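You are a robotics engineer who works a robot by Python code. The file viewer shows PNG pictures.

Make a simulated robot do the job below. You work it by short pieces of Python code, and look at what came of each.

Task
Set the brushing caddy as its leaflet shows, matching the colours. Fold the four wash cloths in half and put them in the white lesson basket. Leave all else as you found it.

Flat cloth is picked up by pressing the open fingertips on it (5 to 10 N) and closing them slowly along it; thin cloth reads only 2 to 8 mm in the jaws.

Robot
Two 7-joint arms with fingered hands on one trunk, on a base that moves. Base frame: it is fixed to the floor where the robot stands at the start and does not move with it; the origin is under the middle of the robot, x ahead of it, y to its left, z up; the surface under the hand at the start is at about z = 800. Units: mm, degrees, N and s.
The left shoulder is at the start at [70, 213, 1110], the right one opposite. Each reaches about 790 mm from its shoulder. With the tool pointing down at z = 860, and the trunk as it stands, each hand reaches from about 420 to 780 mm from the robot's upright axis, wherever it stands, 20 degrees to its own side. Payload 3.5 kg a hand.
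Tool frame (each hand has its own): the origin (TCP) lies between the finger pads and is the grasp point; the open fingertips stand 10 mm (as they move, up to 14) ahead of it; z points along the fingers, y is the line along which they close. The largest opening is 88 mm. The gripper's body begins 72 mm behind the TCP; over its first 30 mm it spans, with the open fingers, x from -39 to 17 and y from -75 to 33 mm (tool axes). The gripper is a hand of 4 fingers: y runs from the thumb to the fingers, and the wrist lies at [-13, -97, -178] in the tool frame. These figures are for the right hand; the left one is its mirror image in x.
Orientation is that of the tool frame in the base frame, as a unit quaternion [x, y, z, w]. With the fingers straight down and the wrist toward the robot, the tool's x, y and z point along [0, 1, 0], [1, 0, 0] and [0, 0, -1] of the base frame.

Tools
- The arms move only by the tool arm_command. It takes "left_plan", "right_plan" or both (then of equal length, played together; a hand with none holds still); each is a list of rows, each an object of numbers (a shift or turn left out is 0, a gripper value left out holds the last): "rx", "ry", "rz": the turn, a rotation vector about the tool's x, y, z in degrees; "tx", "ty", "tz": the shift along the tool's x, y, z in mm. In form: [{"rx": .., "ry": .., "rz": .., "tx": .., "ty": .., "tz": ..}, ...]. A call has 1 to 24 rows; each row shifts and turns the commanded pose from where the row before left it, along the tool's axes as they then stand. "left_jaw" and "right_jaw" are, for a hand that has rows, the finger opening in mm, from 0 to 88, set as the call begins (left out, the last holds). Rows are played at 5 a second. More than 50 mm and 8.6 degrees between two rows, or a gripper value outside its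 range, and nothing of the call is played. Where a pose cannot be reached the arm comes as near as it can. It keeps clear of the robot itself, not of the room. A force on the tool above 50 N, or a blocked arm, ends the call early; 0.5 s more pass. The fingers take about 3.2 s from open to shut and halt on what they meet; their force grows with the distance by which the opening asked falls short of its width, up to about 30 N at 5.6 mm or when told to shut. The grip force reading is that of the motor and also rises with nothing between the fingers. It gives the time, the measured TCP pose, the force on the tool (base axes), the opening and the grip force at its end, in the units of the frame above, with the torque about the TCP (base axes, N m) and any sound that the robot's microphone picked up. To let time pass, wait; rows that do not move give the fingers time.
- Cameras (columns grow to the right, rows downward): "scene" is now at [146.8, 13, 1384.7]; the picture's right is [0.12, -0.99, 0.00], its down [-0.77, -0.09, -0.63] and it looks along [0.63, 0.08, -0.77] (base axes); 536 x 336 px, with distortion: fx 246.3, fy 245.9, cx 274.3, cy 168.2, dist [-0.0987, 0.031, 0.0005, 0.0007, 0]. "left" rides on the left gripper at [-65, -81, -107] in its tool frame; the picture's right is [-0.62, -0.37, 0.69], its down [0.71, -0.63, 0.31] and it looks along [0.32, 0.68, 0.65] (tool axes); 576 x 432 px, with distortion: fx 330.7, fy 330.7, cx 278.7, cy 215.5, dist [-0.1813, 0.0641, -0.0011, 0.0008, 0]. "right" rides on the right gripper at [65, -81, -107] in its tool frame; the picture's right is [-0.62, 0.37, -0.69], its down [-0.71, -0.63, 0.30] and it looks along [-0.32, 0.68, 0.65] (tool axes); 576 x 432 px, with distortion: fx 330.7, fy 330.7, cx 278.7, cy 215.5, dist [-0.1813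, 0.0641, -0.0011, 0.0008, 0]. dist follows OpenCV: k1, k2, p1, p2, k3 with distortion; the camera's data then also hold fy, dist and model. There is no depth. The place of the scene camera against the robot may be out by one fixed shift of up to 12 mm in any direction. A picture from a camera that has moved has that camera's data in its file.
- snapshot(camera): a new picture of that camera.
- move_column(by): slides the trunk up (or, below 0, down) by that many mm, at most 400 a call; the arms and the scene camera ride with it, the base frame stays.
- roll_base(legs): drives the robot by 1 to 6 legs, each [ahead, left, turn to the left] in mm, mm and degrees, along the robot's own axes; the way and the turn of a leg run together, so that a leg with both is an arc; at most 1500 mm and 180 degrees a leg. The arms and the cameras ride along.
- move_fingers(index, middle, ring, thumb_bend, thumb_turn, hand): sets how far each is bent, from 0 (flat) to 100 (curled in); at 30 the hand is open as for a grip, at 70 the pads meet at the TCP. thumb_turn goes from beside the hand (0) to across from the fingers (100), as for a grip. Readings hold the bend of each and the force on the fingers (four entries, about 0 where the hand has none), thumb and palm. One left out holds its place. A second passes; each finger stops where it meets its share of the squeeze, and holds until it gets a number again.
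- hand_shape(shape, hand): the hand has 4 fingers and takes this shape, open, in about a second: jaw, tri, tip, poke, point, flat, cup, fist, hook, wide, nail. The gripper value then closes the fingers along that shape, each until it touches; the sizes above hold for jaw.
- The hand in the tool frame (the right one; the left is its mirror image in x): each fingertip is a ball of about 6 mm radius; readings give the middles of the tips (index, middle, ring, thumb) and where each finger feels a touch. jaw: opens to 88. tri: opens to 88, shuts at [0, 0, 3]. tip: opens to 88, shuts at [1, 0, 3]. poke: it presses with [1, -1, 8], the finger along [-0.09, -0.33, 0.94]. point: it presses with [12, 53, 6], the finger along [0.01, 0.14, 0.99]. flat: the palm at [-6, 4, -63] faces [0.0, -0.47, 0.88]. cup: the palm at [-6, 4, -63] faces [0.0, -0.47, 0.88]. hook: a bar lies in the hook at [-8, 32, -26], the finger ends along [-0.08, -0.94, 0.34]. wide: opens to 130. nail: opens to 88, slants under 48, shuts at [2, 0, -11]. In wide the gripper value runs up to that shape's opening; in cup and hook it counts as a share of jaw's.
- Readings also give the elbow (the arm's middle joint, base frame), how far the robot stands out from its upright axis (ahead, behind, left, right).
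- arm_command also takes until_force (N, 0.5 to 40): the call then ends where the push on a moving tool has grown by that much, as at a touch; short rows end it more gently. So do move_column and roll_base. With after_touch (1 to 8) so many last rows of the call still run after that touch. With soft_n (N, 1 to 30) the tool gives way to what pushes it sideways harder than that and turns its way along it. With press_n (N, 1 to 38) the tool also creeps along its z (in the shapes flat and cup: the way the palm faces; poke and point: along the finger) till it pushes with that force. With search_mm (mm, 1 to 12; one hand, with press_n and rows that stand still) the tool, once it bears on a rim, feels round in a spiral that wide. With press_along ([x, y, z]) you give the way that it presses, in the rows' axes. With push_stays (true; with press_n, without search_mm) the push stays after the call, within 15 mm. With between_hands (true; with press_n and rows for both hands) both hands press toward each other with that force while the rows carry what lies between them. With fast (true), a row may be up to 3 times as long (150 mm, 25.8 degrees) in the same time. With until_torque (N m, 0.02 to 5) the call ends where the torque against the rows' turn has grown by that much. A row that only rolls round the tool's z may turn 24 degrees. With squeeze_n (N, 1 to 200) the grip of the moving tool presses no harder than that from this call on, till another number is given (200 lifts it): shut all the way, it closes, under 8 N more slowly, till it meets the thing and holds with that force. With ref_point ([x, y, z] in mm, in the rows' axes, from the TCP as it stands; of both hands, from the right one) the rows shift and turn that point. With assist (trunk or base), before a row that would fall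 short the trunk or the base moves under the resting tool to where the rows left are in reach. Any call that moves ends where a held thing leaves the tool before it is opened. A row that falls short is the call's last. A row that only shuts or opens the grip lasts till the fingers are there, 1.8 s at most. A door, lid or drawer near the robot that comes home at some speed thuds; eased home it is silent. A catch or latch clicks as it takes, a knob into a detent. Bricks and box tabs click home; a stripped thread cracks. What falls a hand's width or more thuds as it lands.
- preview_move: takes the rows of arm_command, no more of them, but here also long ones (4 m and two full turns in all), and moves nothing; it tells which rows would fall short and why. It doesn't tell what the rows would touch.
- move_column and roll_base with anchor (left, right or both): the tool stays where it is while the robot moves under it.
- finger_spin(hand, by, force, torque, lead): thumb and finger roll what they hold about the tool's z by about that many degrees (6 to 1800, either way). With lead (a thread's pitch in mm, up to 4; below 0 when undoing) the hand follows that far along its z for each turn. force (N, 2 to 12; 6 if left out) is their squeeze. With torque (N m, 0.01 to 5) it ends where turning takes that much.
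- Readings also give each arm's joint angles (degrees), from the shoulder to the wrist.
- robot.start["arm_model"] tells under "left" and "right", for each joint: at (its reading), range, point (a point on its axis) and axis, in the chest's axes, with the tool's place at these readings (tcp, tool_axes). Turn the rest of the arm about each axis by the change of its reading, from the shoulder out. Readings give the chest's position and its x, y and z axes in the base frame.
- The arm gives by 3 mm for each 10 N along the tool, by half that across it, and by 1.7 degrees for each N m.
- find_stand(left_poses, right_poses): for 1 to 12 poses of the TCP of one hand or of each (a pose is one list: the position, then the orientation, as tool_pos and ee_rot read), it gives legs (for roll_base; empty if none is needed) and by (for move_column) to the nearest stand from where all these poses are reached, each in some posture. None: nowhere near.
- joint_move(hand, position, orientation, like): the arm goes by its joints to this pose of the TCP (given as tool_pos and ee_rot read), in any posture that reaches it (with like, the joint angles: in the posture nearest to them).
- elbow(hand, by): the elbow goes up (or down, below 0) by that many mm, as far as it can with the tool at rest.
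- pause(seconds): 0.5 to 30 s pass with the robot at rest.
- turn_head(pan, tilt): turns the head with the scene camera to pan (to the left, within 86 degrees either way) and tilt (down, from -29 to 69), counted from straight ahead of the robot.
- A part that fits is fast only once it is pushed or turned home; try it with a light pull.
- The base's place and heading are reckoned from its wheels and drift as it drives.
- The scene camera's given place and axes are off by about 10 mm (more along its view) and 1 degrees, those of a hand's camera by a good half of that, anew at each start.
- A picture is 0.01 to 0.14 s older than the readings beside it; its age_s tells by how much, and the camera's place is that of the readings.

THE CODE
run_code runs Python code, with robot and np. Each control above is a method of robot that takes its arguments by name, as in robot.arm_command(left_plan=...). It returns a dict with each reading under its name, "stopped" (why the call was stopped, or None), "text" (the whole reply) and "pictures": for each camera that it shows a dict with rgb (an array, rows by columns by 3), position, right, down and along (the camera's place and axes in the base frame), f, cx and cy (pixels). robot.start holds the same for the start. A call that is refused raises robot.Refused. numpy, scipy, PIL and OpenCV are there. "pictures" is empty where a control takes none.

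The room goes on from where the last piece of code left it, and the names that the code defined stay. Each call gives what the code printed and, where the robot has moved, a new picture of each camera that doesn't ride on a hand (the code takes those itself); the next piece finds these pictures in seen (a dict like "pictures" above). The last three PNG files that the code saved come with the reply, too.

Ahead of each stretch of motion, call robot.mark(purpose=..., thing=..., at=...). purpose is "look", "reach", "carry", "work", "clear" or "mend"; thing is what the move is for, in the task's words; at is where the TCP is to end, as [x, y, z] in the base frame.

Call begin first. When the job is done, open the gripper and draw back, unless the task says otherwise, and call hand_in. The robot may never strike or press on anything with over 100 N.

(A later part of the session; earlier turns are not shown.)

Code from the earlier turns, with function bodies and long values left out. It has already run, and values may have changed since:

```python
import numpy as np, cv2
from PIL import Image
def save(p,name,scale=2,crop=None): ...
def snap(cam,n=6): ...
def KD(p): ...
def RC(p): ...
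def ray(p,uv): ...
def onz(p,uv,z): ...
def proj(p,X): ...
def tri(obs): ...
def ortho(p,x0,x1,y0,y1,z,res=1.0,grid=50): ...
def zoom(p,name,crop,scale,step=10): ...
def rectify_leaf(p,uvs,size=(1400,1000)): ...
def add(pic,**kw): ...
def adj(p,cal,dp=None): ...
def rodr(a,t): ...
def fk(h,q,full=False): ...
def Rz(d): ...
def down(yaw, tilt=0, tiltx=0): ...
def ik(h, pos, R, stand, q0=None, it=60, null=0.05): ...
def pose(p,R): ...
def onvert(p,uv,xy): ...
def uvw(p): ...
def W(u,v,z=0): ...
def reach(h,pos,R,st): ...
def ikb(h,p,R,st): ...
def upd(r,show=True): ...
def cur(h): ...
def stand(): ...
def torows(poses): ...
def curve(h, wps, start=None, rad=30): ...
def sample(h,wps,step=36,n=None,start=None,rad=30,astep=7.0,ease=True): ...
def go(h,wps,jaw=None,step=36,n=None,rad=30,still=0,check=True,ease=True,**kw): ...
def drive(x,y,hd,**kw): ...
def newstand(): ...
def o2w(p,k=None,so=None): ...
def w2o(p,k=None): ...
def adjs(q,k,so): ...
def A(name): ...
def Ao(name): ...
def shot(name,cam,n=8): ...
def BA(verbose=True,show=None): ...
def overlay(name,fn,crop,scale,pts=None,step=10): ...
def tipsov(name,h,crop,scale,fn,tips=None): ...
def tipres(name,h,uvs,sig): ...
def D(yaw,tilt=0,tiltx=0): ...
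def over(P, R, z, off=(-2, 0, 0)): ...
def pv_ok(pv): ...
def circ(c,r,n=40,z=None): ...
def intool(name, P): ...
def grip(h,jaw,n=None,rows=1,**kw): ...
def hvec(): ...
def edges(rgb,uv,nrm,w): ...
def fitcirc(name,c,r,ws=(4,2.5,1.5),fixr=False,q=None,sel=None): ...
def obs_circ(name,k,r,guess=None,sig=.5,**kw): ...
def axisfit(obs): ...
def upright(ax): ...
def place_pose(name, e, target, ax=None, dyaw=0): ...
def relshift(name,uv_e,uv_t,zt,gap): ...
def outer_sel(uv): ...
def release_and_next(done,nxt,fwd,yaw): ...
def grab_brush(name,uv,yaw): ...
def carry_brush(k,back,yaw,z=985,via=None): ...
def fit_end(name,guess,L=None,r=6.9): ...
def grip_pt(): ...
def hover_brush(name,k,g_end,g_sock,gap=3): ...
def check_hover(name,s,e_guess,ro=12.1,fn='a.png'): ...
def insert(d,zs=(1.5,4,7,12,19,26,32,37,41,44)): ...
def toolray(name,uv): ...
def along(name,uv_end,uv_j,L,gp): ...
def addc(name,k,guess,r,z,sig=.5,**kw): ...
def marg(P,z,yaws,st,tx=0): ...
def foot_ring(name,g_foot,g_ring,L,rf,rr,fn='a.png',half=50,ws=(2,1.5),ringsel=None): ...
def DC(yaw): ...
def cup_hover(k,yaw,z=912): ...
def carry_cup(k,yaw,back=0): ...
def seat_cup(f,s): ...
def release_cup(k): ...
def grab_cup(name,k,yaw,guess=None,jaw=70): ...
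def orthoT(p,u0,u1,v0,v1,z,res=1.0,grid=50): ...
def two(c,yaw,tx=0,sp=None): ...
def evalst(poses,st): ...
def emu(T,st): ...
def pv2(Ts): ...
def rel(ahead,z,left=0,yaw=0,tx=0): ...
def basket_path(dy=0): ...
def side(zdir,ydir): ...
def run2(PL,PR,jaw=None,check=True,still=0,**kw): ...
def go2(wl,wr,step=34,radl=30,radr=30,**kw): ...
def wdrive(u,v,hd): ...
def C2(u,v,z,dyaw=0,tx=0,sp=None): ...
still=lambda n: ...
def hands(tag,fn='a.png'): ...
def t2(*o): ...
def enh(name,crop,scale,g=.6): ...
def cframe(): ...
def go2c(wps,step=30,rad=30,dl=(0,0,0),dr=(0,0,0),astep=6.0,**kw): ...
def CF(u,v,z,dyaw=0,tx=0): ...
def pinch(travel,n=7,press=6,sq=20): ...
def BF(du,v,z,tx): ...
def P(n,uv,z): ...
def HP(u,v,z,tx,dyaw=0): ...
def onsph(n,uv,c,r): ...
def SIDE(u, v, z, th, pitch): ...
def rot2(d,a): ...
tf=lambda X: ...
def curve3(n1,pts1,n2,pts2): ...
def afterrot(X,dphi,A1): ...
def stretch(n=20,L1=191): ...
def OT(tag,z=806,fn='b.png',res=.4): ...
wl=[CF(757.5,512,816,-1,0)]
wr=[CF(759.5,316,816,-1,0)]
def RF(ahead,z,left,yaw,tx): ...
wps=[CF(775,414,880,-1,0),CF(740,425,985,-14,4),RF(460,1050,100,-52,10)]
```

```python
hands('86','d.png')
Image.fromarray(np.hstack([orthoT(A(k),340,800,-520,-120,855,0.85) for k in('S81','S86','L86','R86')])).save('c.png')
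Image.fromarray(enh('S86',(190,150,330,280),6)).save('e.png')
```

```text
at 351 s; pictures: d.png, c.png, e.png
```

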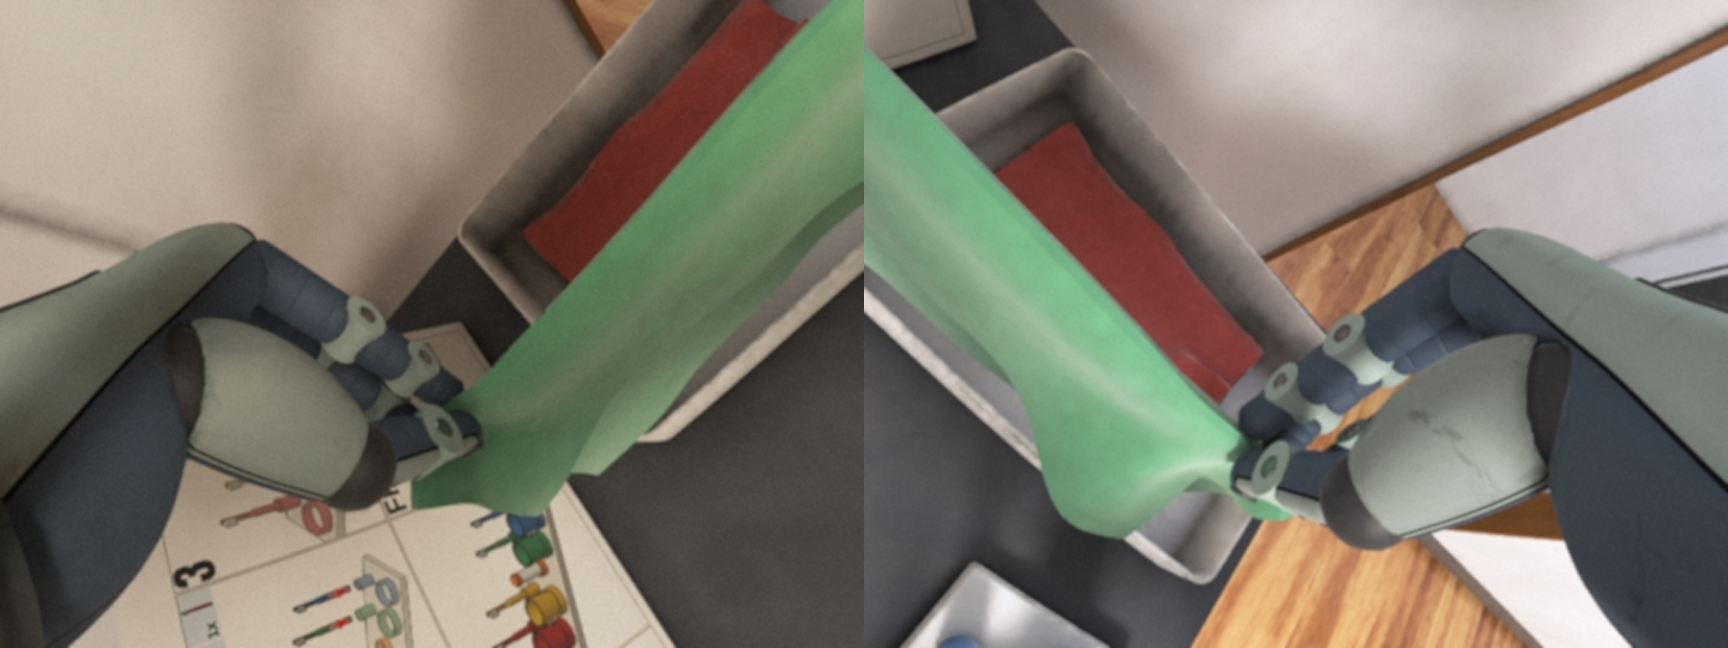

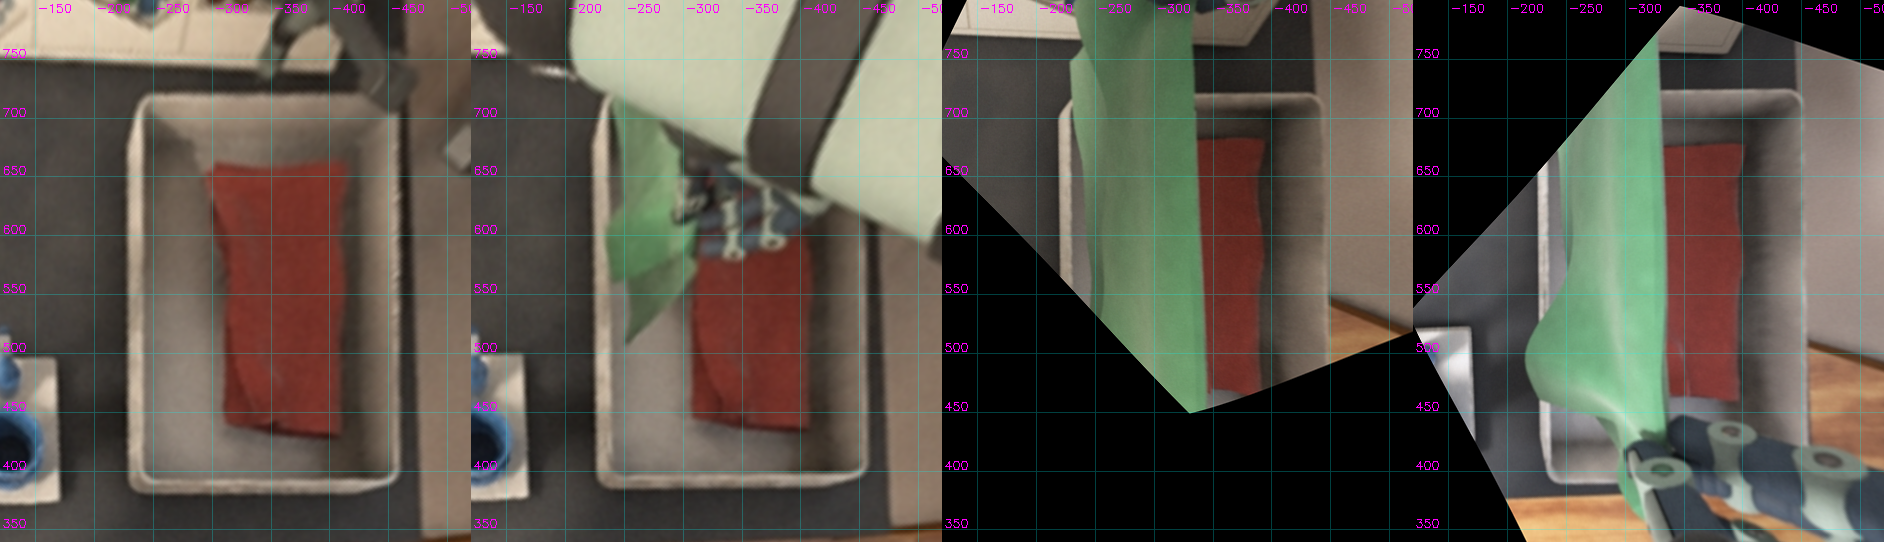

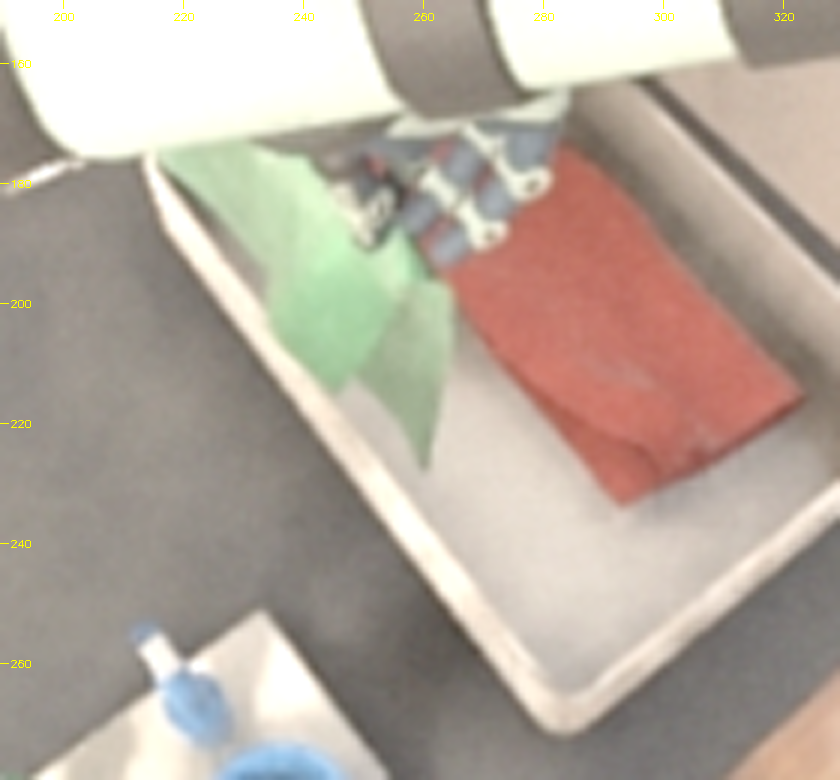

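```python
pl,pr=[o2w(cur(h)[0]) for h in('left','right')];print(uvw(pl).round(),uvw(pr).round())
t2(('S86',(246,214)),('R86',(174,359)))
for nm,n,uv,c,r in[('long near','S86',(260,228),pr,163),('long far','L86',(400,316),pl,158),('short far','L86',(358,343),pl,80),('short near','R86',(174,359),pr,80),('short flare','R86',(128,335),pr,76)]:
    print(nm,(uvw(onsph(n,uv,c,r))-uvw(c)).round())
print([P('L86',uv,890) for uv in[(440,280),(480,222),(540,158),(570,140)]])
print([P('L86',uv,975) for uv in[(385,300),(410,255),(480,198),(570,125)]],[P('R86',uv,975) for uv in[(100,255),(50,190),(5,160)]])
```

```text
[ 719. -247. 1046.] [ 525. -259. 1049.]
[ 511. -218.  980.] [2. 2.]
long near [ -27.   15. -160.]
long far [  16.   25. -155.]
short far [ 22.  34. -69.]
short near [-12.  43. -66.]
short flare [ 19.  49. -55.]
[array([ 692., -225.,  890.]), array([ 640., -238.,  890.]), array([ 577., -243.,  890.]), array([ 556., -238.,  890.])]
[array([ 712., -223.,  975.]), array([ 684., -234.,  975.]), array([ 636., -231.,  975.]), array([ 581., -227.,  975.])] [array([ 579., -232.,  975.]), array([ 620., -238.,  975.]), array([ 644., -232.,  975.])]
at 351 s; pictures: none, as the robot has not moved
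```

```python
def pair(u,v,z,tx,sp=193,dv=2,dz=-2): return HP(u+sp/2,v+dv/2,z+dz/2,tx),HP(u-sp/2,v-dv/2,z-dz/2,tx)
def mv(pts,step=18,rad=25,**kw):
    Ps=[pair(*p) for p in pts];return go2([p[0] for p in Ps],[p[1] for p in Ps],step=step,radl=rad,radr=rad,**kw)
pts=[(568,-270,1022,9),(559,-277,968,6),(559,-334,908,2),(559,-298,890,0)]
robot.mark(purpose='work',thing='green wash cloth',at=list(map(float,pair(*pts[-1])[1][0])))
mv(pts,step=17,rad=18)
hands('87');OT('87',807)
```

```text
PREVIEW right hand would fall short: row 15 (row 15: the arm would meet the robot's body; short by 6.0 mm and 0.0 degrees; another posture of the arm reaches the last pose; with assist the robot looks for a place from which the rows are in reach)
left fingertips at the last pose, as now bent (base frame): [[706.0, -117.0, 886.0], [719.0, -110.0, 887.0], [733.0, -109.0, 888.0], [705.0, -103.0, 887.0]]
right fingertips at the last pose, as now bent (base frame): [[529.0, -164.0, 890.0], [518.0, -168.0, 888.0], [503.0, -173.0, 891.0], [518.0, -153.0, 889.0]]
Traceback (most recent call last):
  File "code144", line 7, in <module>
    mv(pts,step=17,rad=18)
    ~~^^^^^^^^^^^^^^^^^^^^
  File "code144", line 4, in mv
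    Ps=[pair(*p) for p in pts];return go2([p[0] for p in Ps],[p[1] for p in Ps],step=step,radl=rad,radr=rad,**kw)
                                      ~~~^^^^^^^^^^^^^^^^^^^^^^^^^^^^^^^^^^^^^^^^^^^^^^^^^^^^^^^^^^^^^^^^^^^^^^^^
  File "code76", line 15, in go2
    return run2(sample('left',wl,step,n,rad=radl),sample('right',wr,step,n,rad=radr),**kw)
  File "code76", line 8, in run2
    if not pv_ok(pv): print('PREVIEW',pv['text']);raise RuntimeError('preview')
                                                  ^^^^^^^^^^^^^^^^^^^^^^^^^^^^^
RuntimeError: preview
at 351 s; pictures: scene
```

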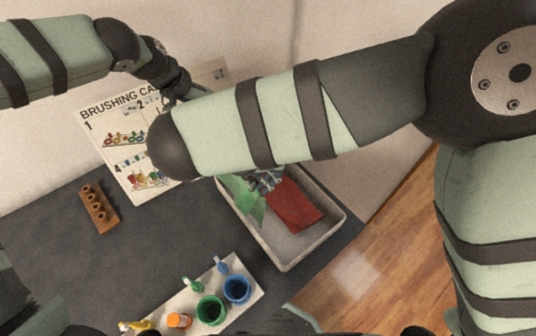

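```python
pts=[(568,-270,1022,10),(560,-277,968,8),(560,-334,908,4),(560,-298,890,5)]
mv(pts,step=17,rad=18)
hands('87');OT('87',807)
```

```text
t 354.9 stopped None base [206.8, -1.5, -21.8] chest z 1171.6
  right [527.1, -167.5, 890.8] F [1.6, -0.1, 0.0] open 0.0 grip 20.3 ff [0.0, 0.0, 0.1, 0.0, 0.0, 0.0] q [123.2, -19.1, 56.0, 117.4, 69.7, -10.7, 88.4]
  left [712.1, -114.8, 888.4] F [-1.8, -1.0, -1.0] open 0.0 grip 20.0 ff [0.0, 0.1, 0.1, 0.0, 0.0, 0.0] q [114.1, 27.0, 43.1, 101.9, 21.1, -2.7, -67.5]
  >> left joints allow a turn about the tool's z of: [160.0, -120.0] | right joints allow a turn about the tool's z of: [140.0, -70.0]
  rows 15 miss [-0.4  0.1 -0.6] [ 0.3 -0.2 -0.2] elbows [632.0, 180.0, 1262.9] [455.0, -204.9, 1306.9]
at 355 s; pictures: scene, a.png, b.png
```

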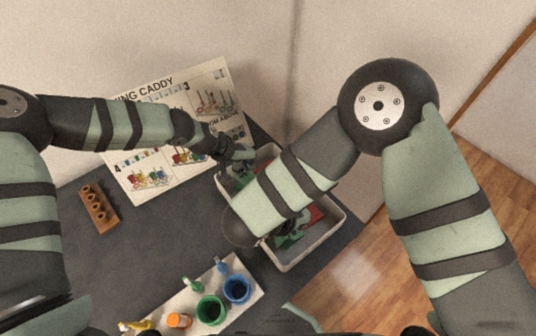

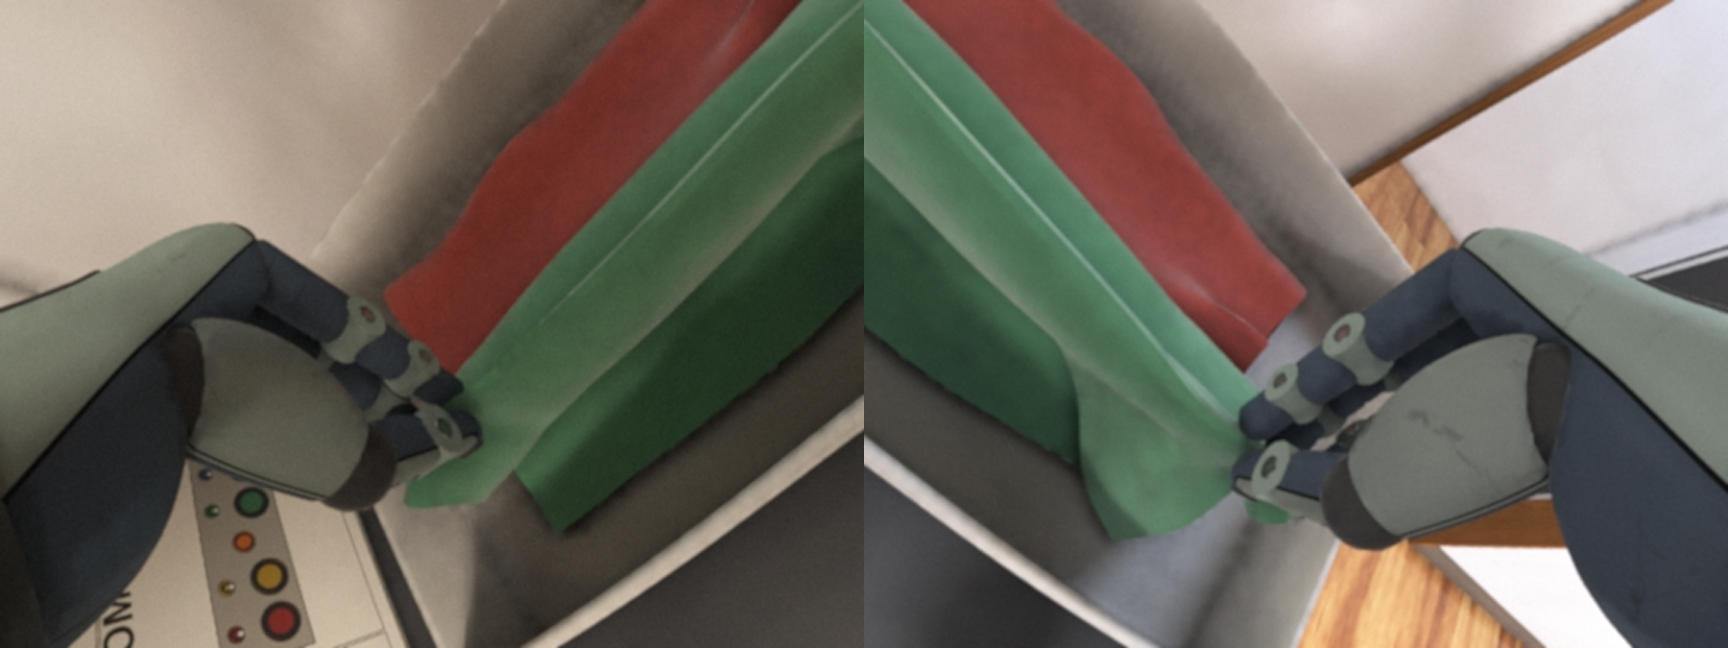

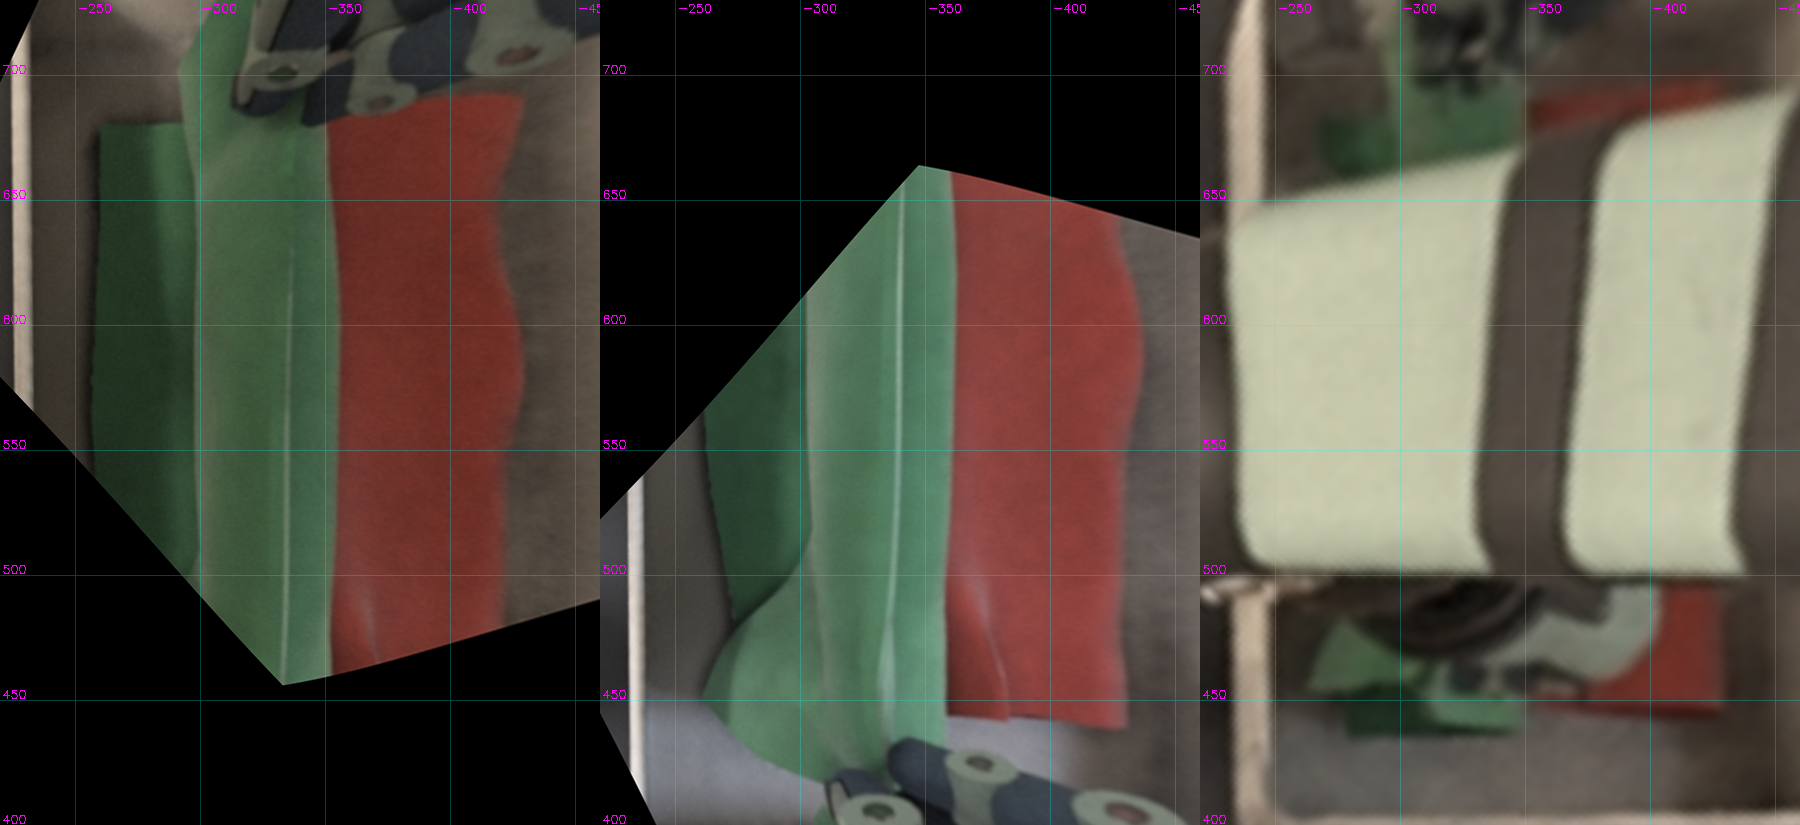

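```python
wl=[HP(655,-273,884,14)];wr=[HP(463,-286,886,14)]
go2(wl,wr,step=9)
hands('88');OT('88',807)
```

```text
t 356.1 stopped None base [206.8, -1.5, -21.8] chest z 1172.4
  right [522.2, -154.9, 886.4] F [2.0, 0.2, -0.2] open 0.0 grip 20.7 ff [0.0, 0.0, 0.1, 0.0, 0.0, 0.0] q [121.7, -12.3, 56.6, 119.2, 64.4, -8.7, 85.6]
  left [704.9, -92.2, 884.4] F [-1.5, -1.1, -0.8] open 0.0 grip 19.0 ff [0.0, 0.0, 0.0, 0.0, 0.0, 0.0] q [115.6, 23.9, 42.7, 100.9, 28.7, -7.3, -65.8]
  >> left joints allow a turn about the tool's z of: [170.0, -110.0] | right joints allow a turn about the tool's z of: [140.0, -260.0]
  rows 4 miss [ 0.1 -0.1  0.4] [-0.7  0.   0.4] elbows [628.8, 166.1, 1273.1] [456.2, -239.9, 1307.8]
at 356 s; pictures: scene, a.png, b.png
```

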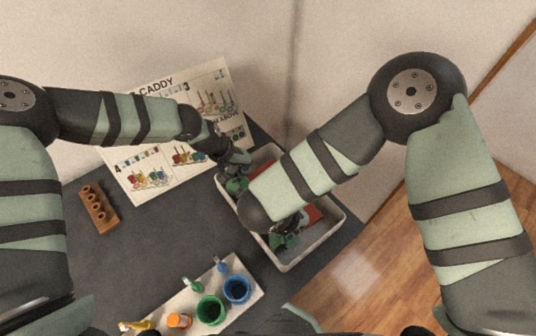

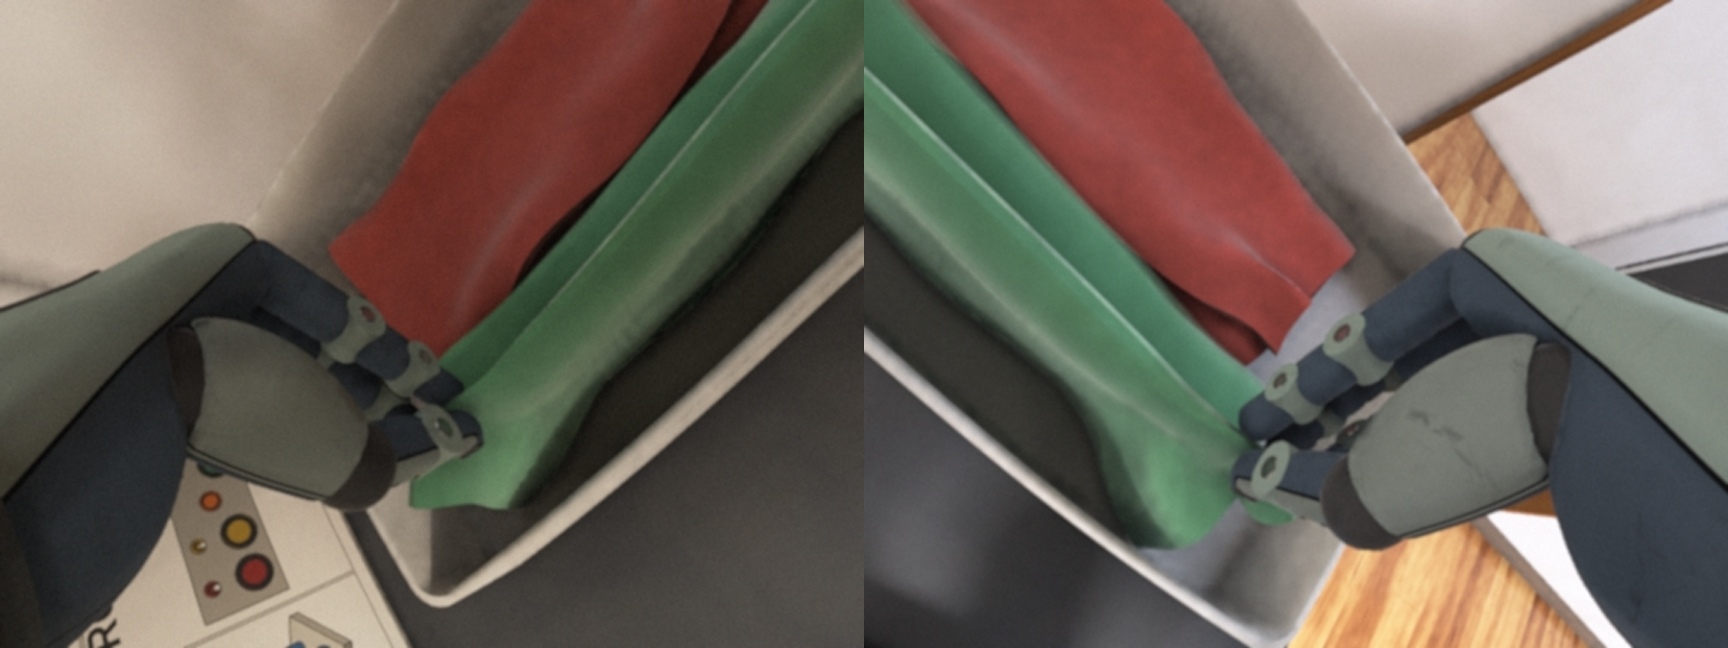

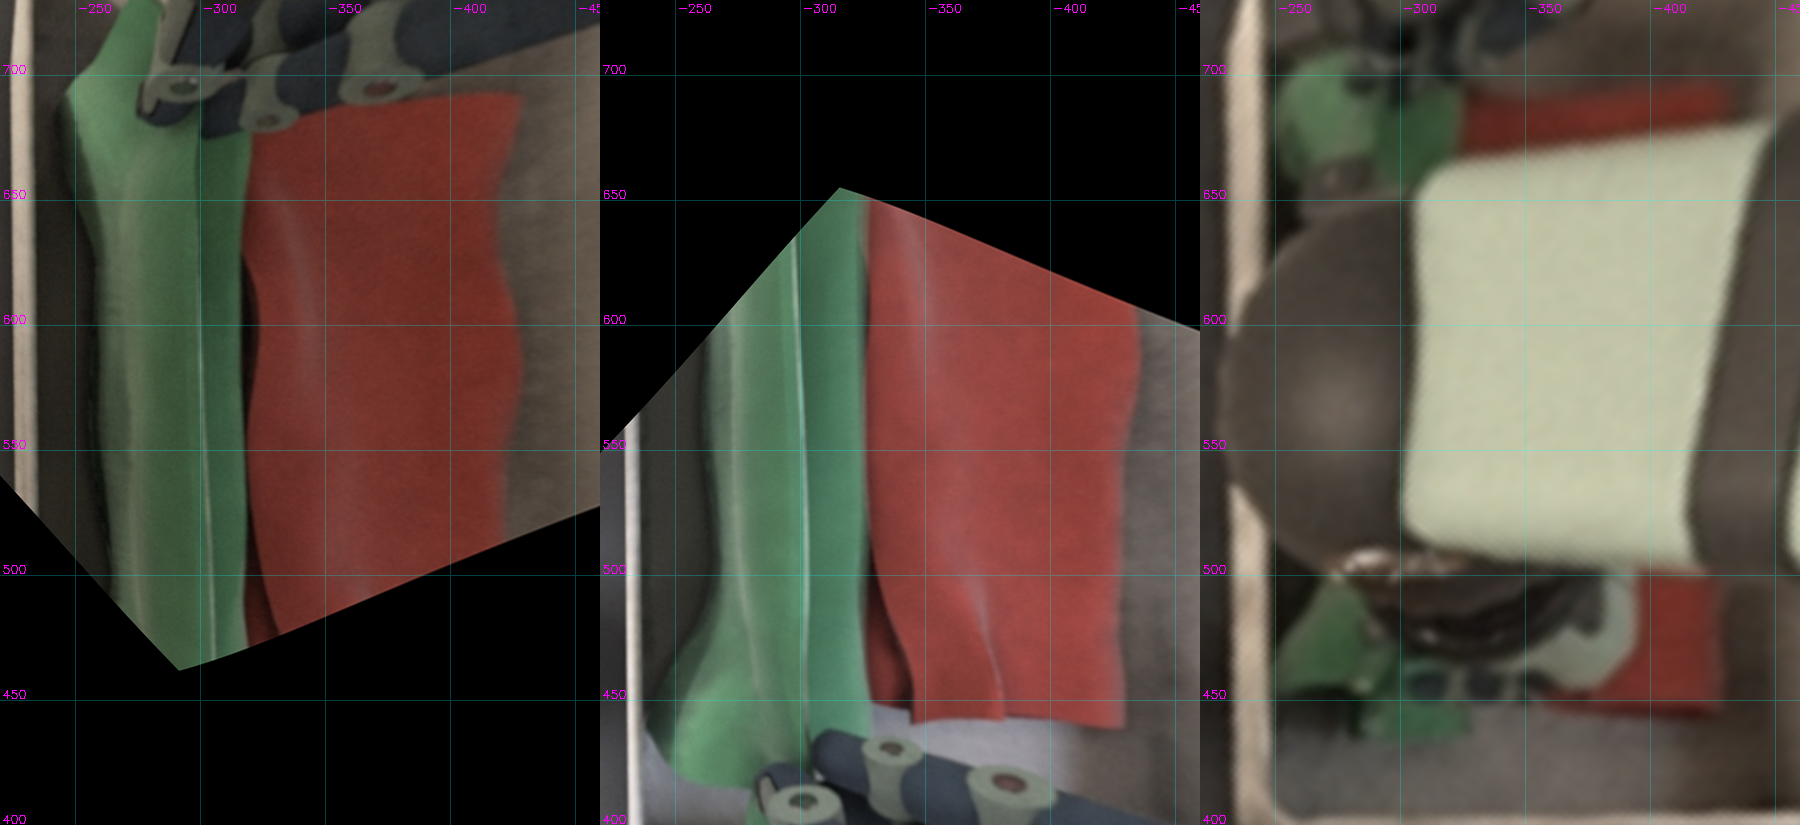

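```python
wl=[HP(655,-277,873,12),HP(655,-300,856,7),HP(655,-323,840,3)];wr=[HP(463,-291,875,12),HP(463,-314,858,7),HP(463,-337,843,3)]
robot.mark(purpose='work',thing='green wash cloth',at=list(map(float,wr[-1][0])))
go2(wl,wr,step=11,radl=15,radr=15)
hands('89');OT('89',809)
```

```text
t 358.9 stopped None base [206.8, -1.5, -21.8] chest z 1172.4
  right [536.8, -204.2, 842.9] F [1.2, 0.3, 0.2] open 0.0 grip 19.7 ff [0.1, 0.0, 0.0, 0.1, 0.1, 0.0] q [115.3, -19.8, 45.3, 113.6, 66.9, -2.5, 86.6]
  left [718.1, -140.7, 840.0] F [-1.3, -0.6, -0.5] open 0.0 grip 19.6 ff [0.0, 0.0, 0.1, 0.0, 0.1, 0.1] q [104.6, 22.7, 43.5, 93.9, 16.3, 0.0, -70.2]
  >> left joints allow a turn about the tool's z of: [100.0, -120.0] | right joints allow a turn about the tool's z of: [150.0, -60.0]
  rows 8 miss [ 0.2 -0.3  0. ] [ 0.5 -0.1 -0.1] elbows [642.0, 153.9, 1223.0] [472.0, -211.2, 1269.9]
at 359 s; pictures: scene, a.png, b.png
```

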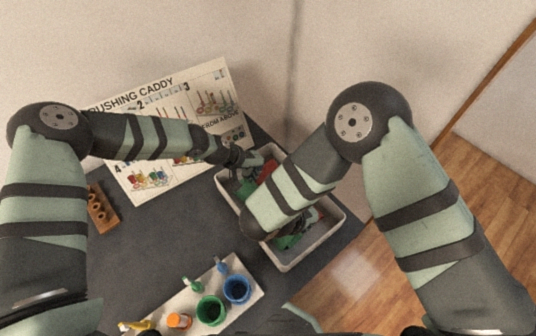

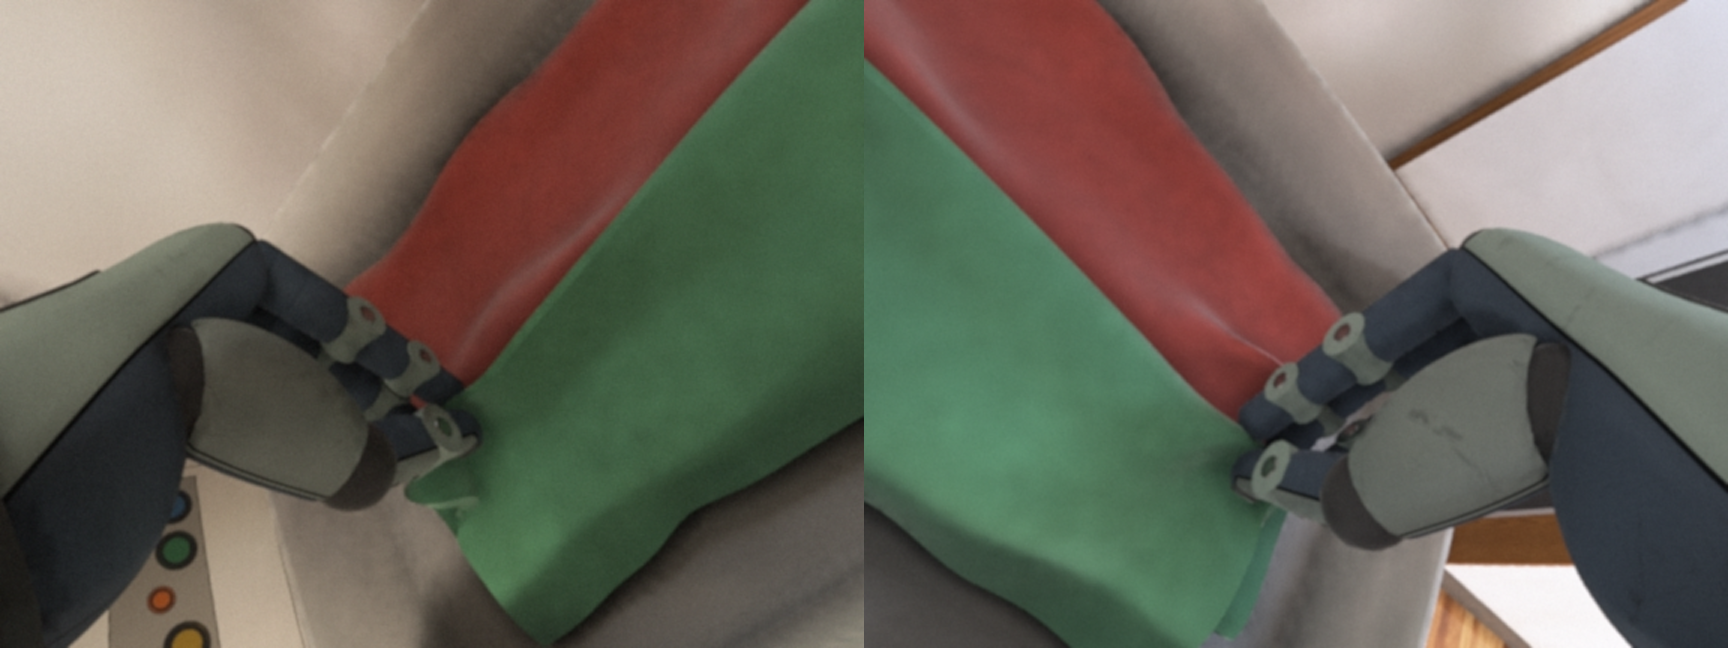

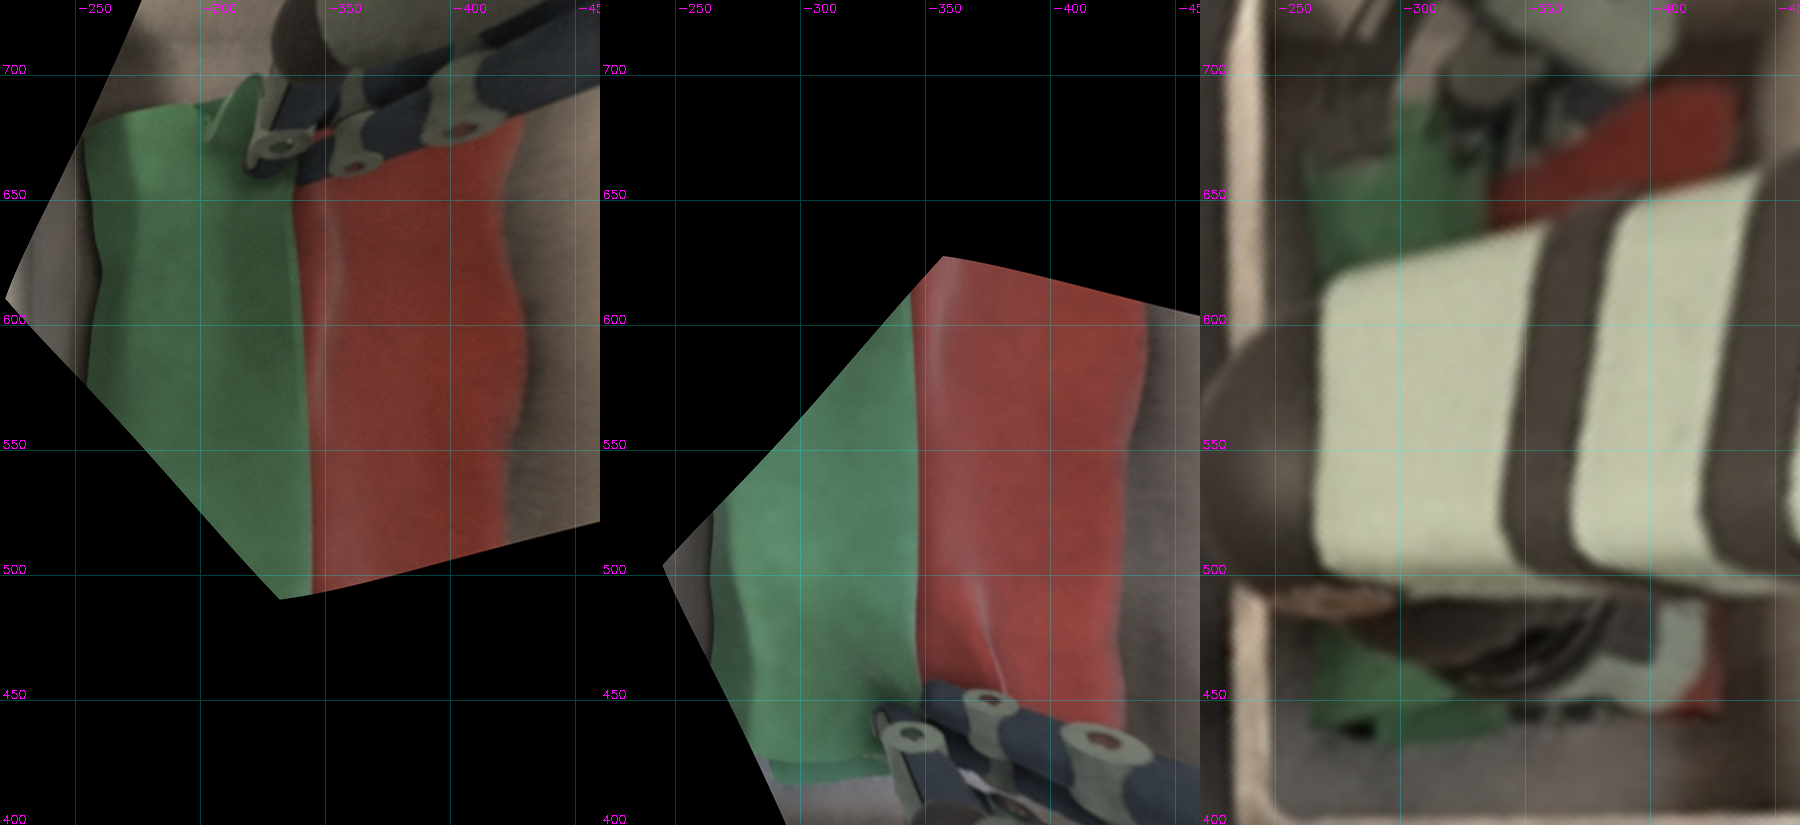

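```python
pts=[(559,-350,890,3),(559,-398,915,0),(559,-385,900,0),(559,-328,898,8)]
robot.mark(purpose='mend',thing='green wash cloth',at=list(map(float,pair(*pts[-1])[1][0])))
mv(pts,step=16,rad=14)
hands('90');OT('90',812)
```

```text
t 361.9 stopped None base [206.8, -1.5, -21.8] chest z 1171.0
  right [533.6, -196.3, 899.4] F [1.4, -0.1, 0.1] open 0.0 grip 20.5 ff [0.1, 0.0, 0.1, 0.1, 0.1, 0.1] q [125.0, -11.6, 53.3, 120.1, 66.4, -8.6, 83.2]
  left [719.1, -144.7, 897.6] F [-1.5, -0.8, -1.0] open 0.0 grip 20.2 ff [0.0, 0.1, 0.1, 0.0, 0.0, 0.1] q [113.3, 20.4, 45.9, 94.5, 25.2, -7.8, -64.7]
  >> left joints allow a turn about the tool's z of: [100.0, -110.0] | right joints allow a turn about the tool's z of: [140.0, -250.0]
  rows 13 miss [-0.3 -0.6  0.6] [-0.1  0.2  0.4] elbows [629.9, 145.0, 1265.0] [447.9, -242.1, 1320.1]
at 362 s; pictures: scene, a.png, b.png
```

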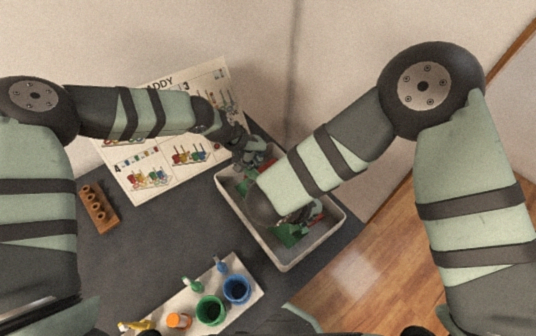

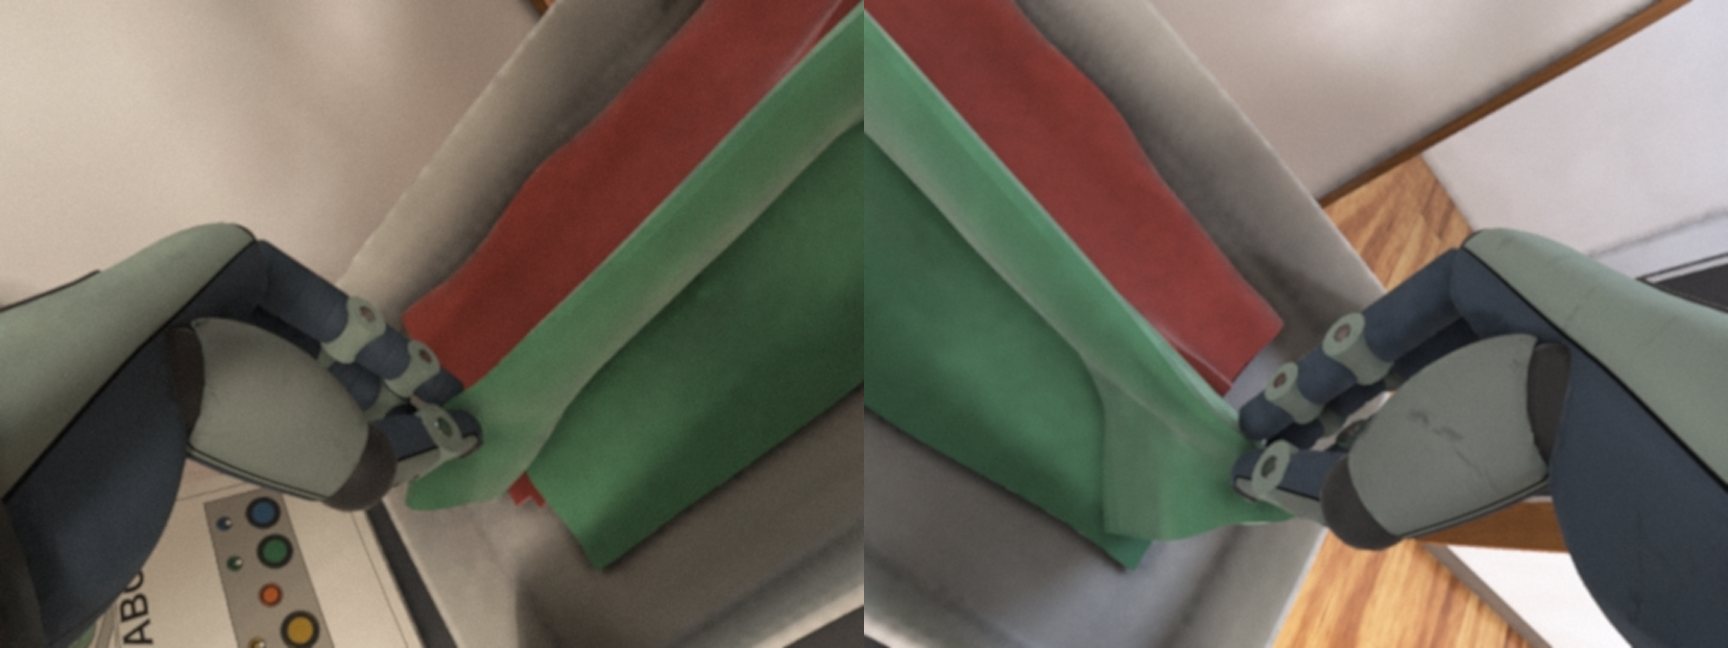

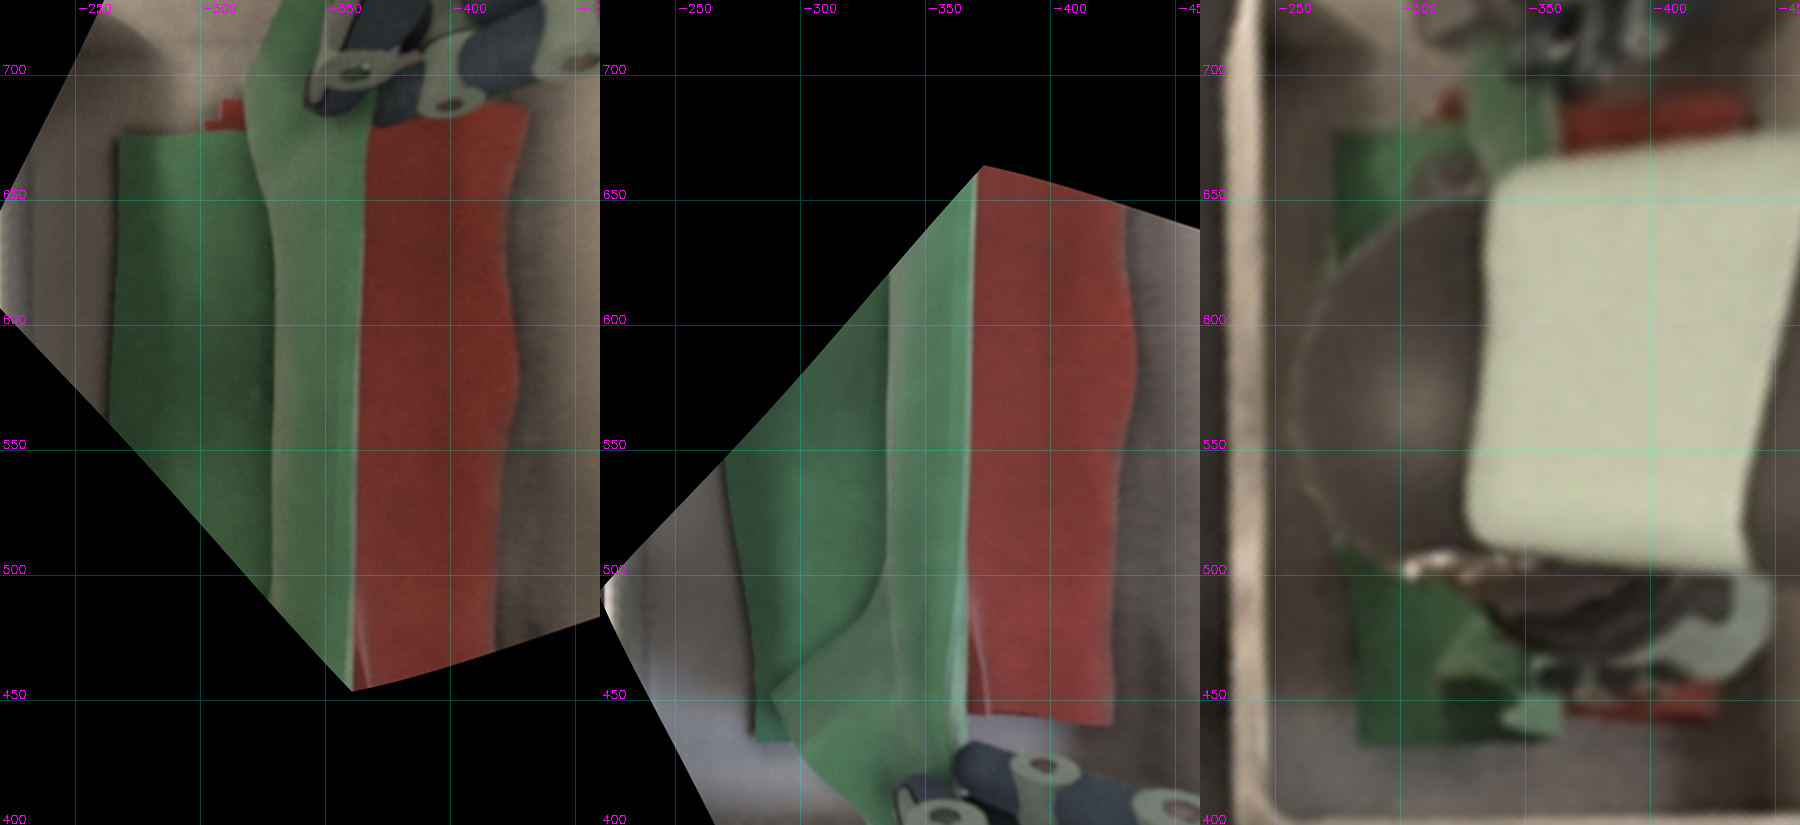

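```python
wl=[HP(656,-385,912,2),HP(656,-436,893,-4),HP(656,-400,896,0),HP(656,-322,898,10)]
wr=[HP(463,-385,914,2),HP(463,-430,895,-4),HP(463,-400,898,0),HP(463,-330,900,10)]
robot.mark(purpose='mend',thing='green wash cloth',at=list(map(float,wr[-1][0])))
go2(wl,wr,step=18,radl=10,radr=10)
hands('91');OT('91',810)
```

```text
t 365.5 stopped None base [206.8, -1.5, -21.8] chest z 1172.1
  right [534.8, -197.3, 899.3] F [1.5, 0.1, 0.1] open 0.0 grip 19.8 ff [0.1, 0.0, 0.0, 0.0, 0.1, 0.1] q [124.4, -9.3, 53.1, 119.7, 65.5, -8.7, 81.0]
  left [719.1, -139.3, 897.8] F [-1.7, -1.2, -0.9] open 0.0 grip 19.9 ff [0.0, 0.0, 0.0, 0.0, 0.1, 0.0] q [113.9, 19.2, 45.4, 93.6, 27.0, -9.6, -64.0]
  >> left joints allow a turn about the tool's z of: [100.0, -100.0] | right joints allow a turn about the tool's z of: [150.0, -260.0]
  rows 14 miss [ 0.5 -0.2 -0.2] [ 0.4  0.1 -0.7] elbows [629.1, 140.0, 1268.9] [448.0, -254.0, 1320.0]
at 366 s; pictures: scene, a.png, b.png
```

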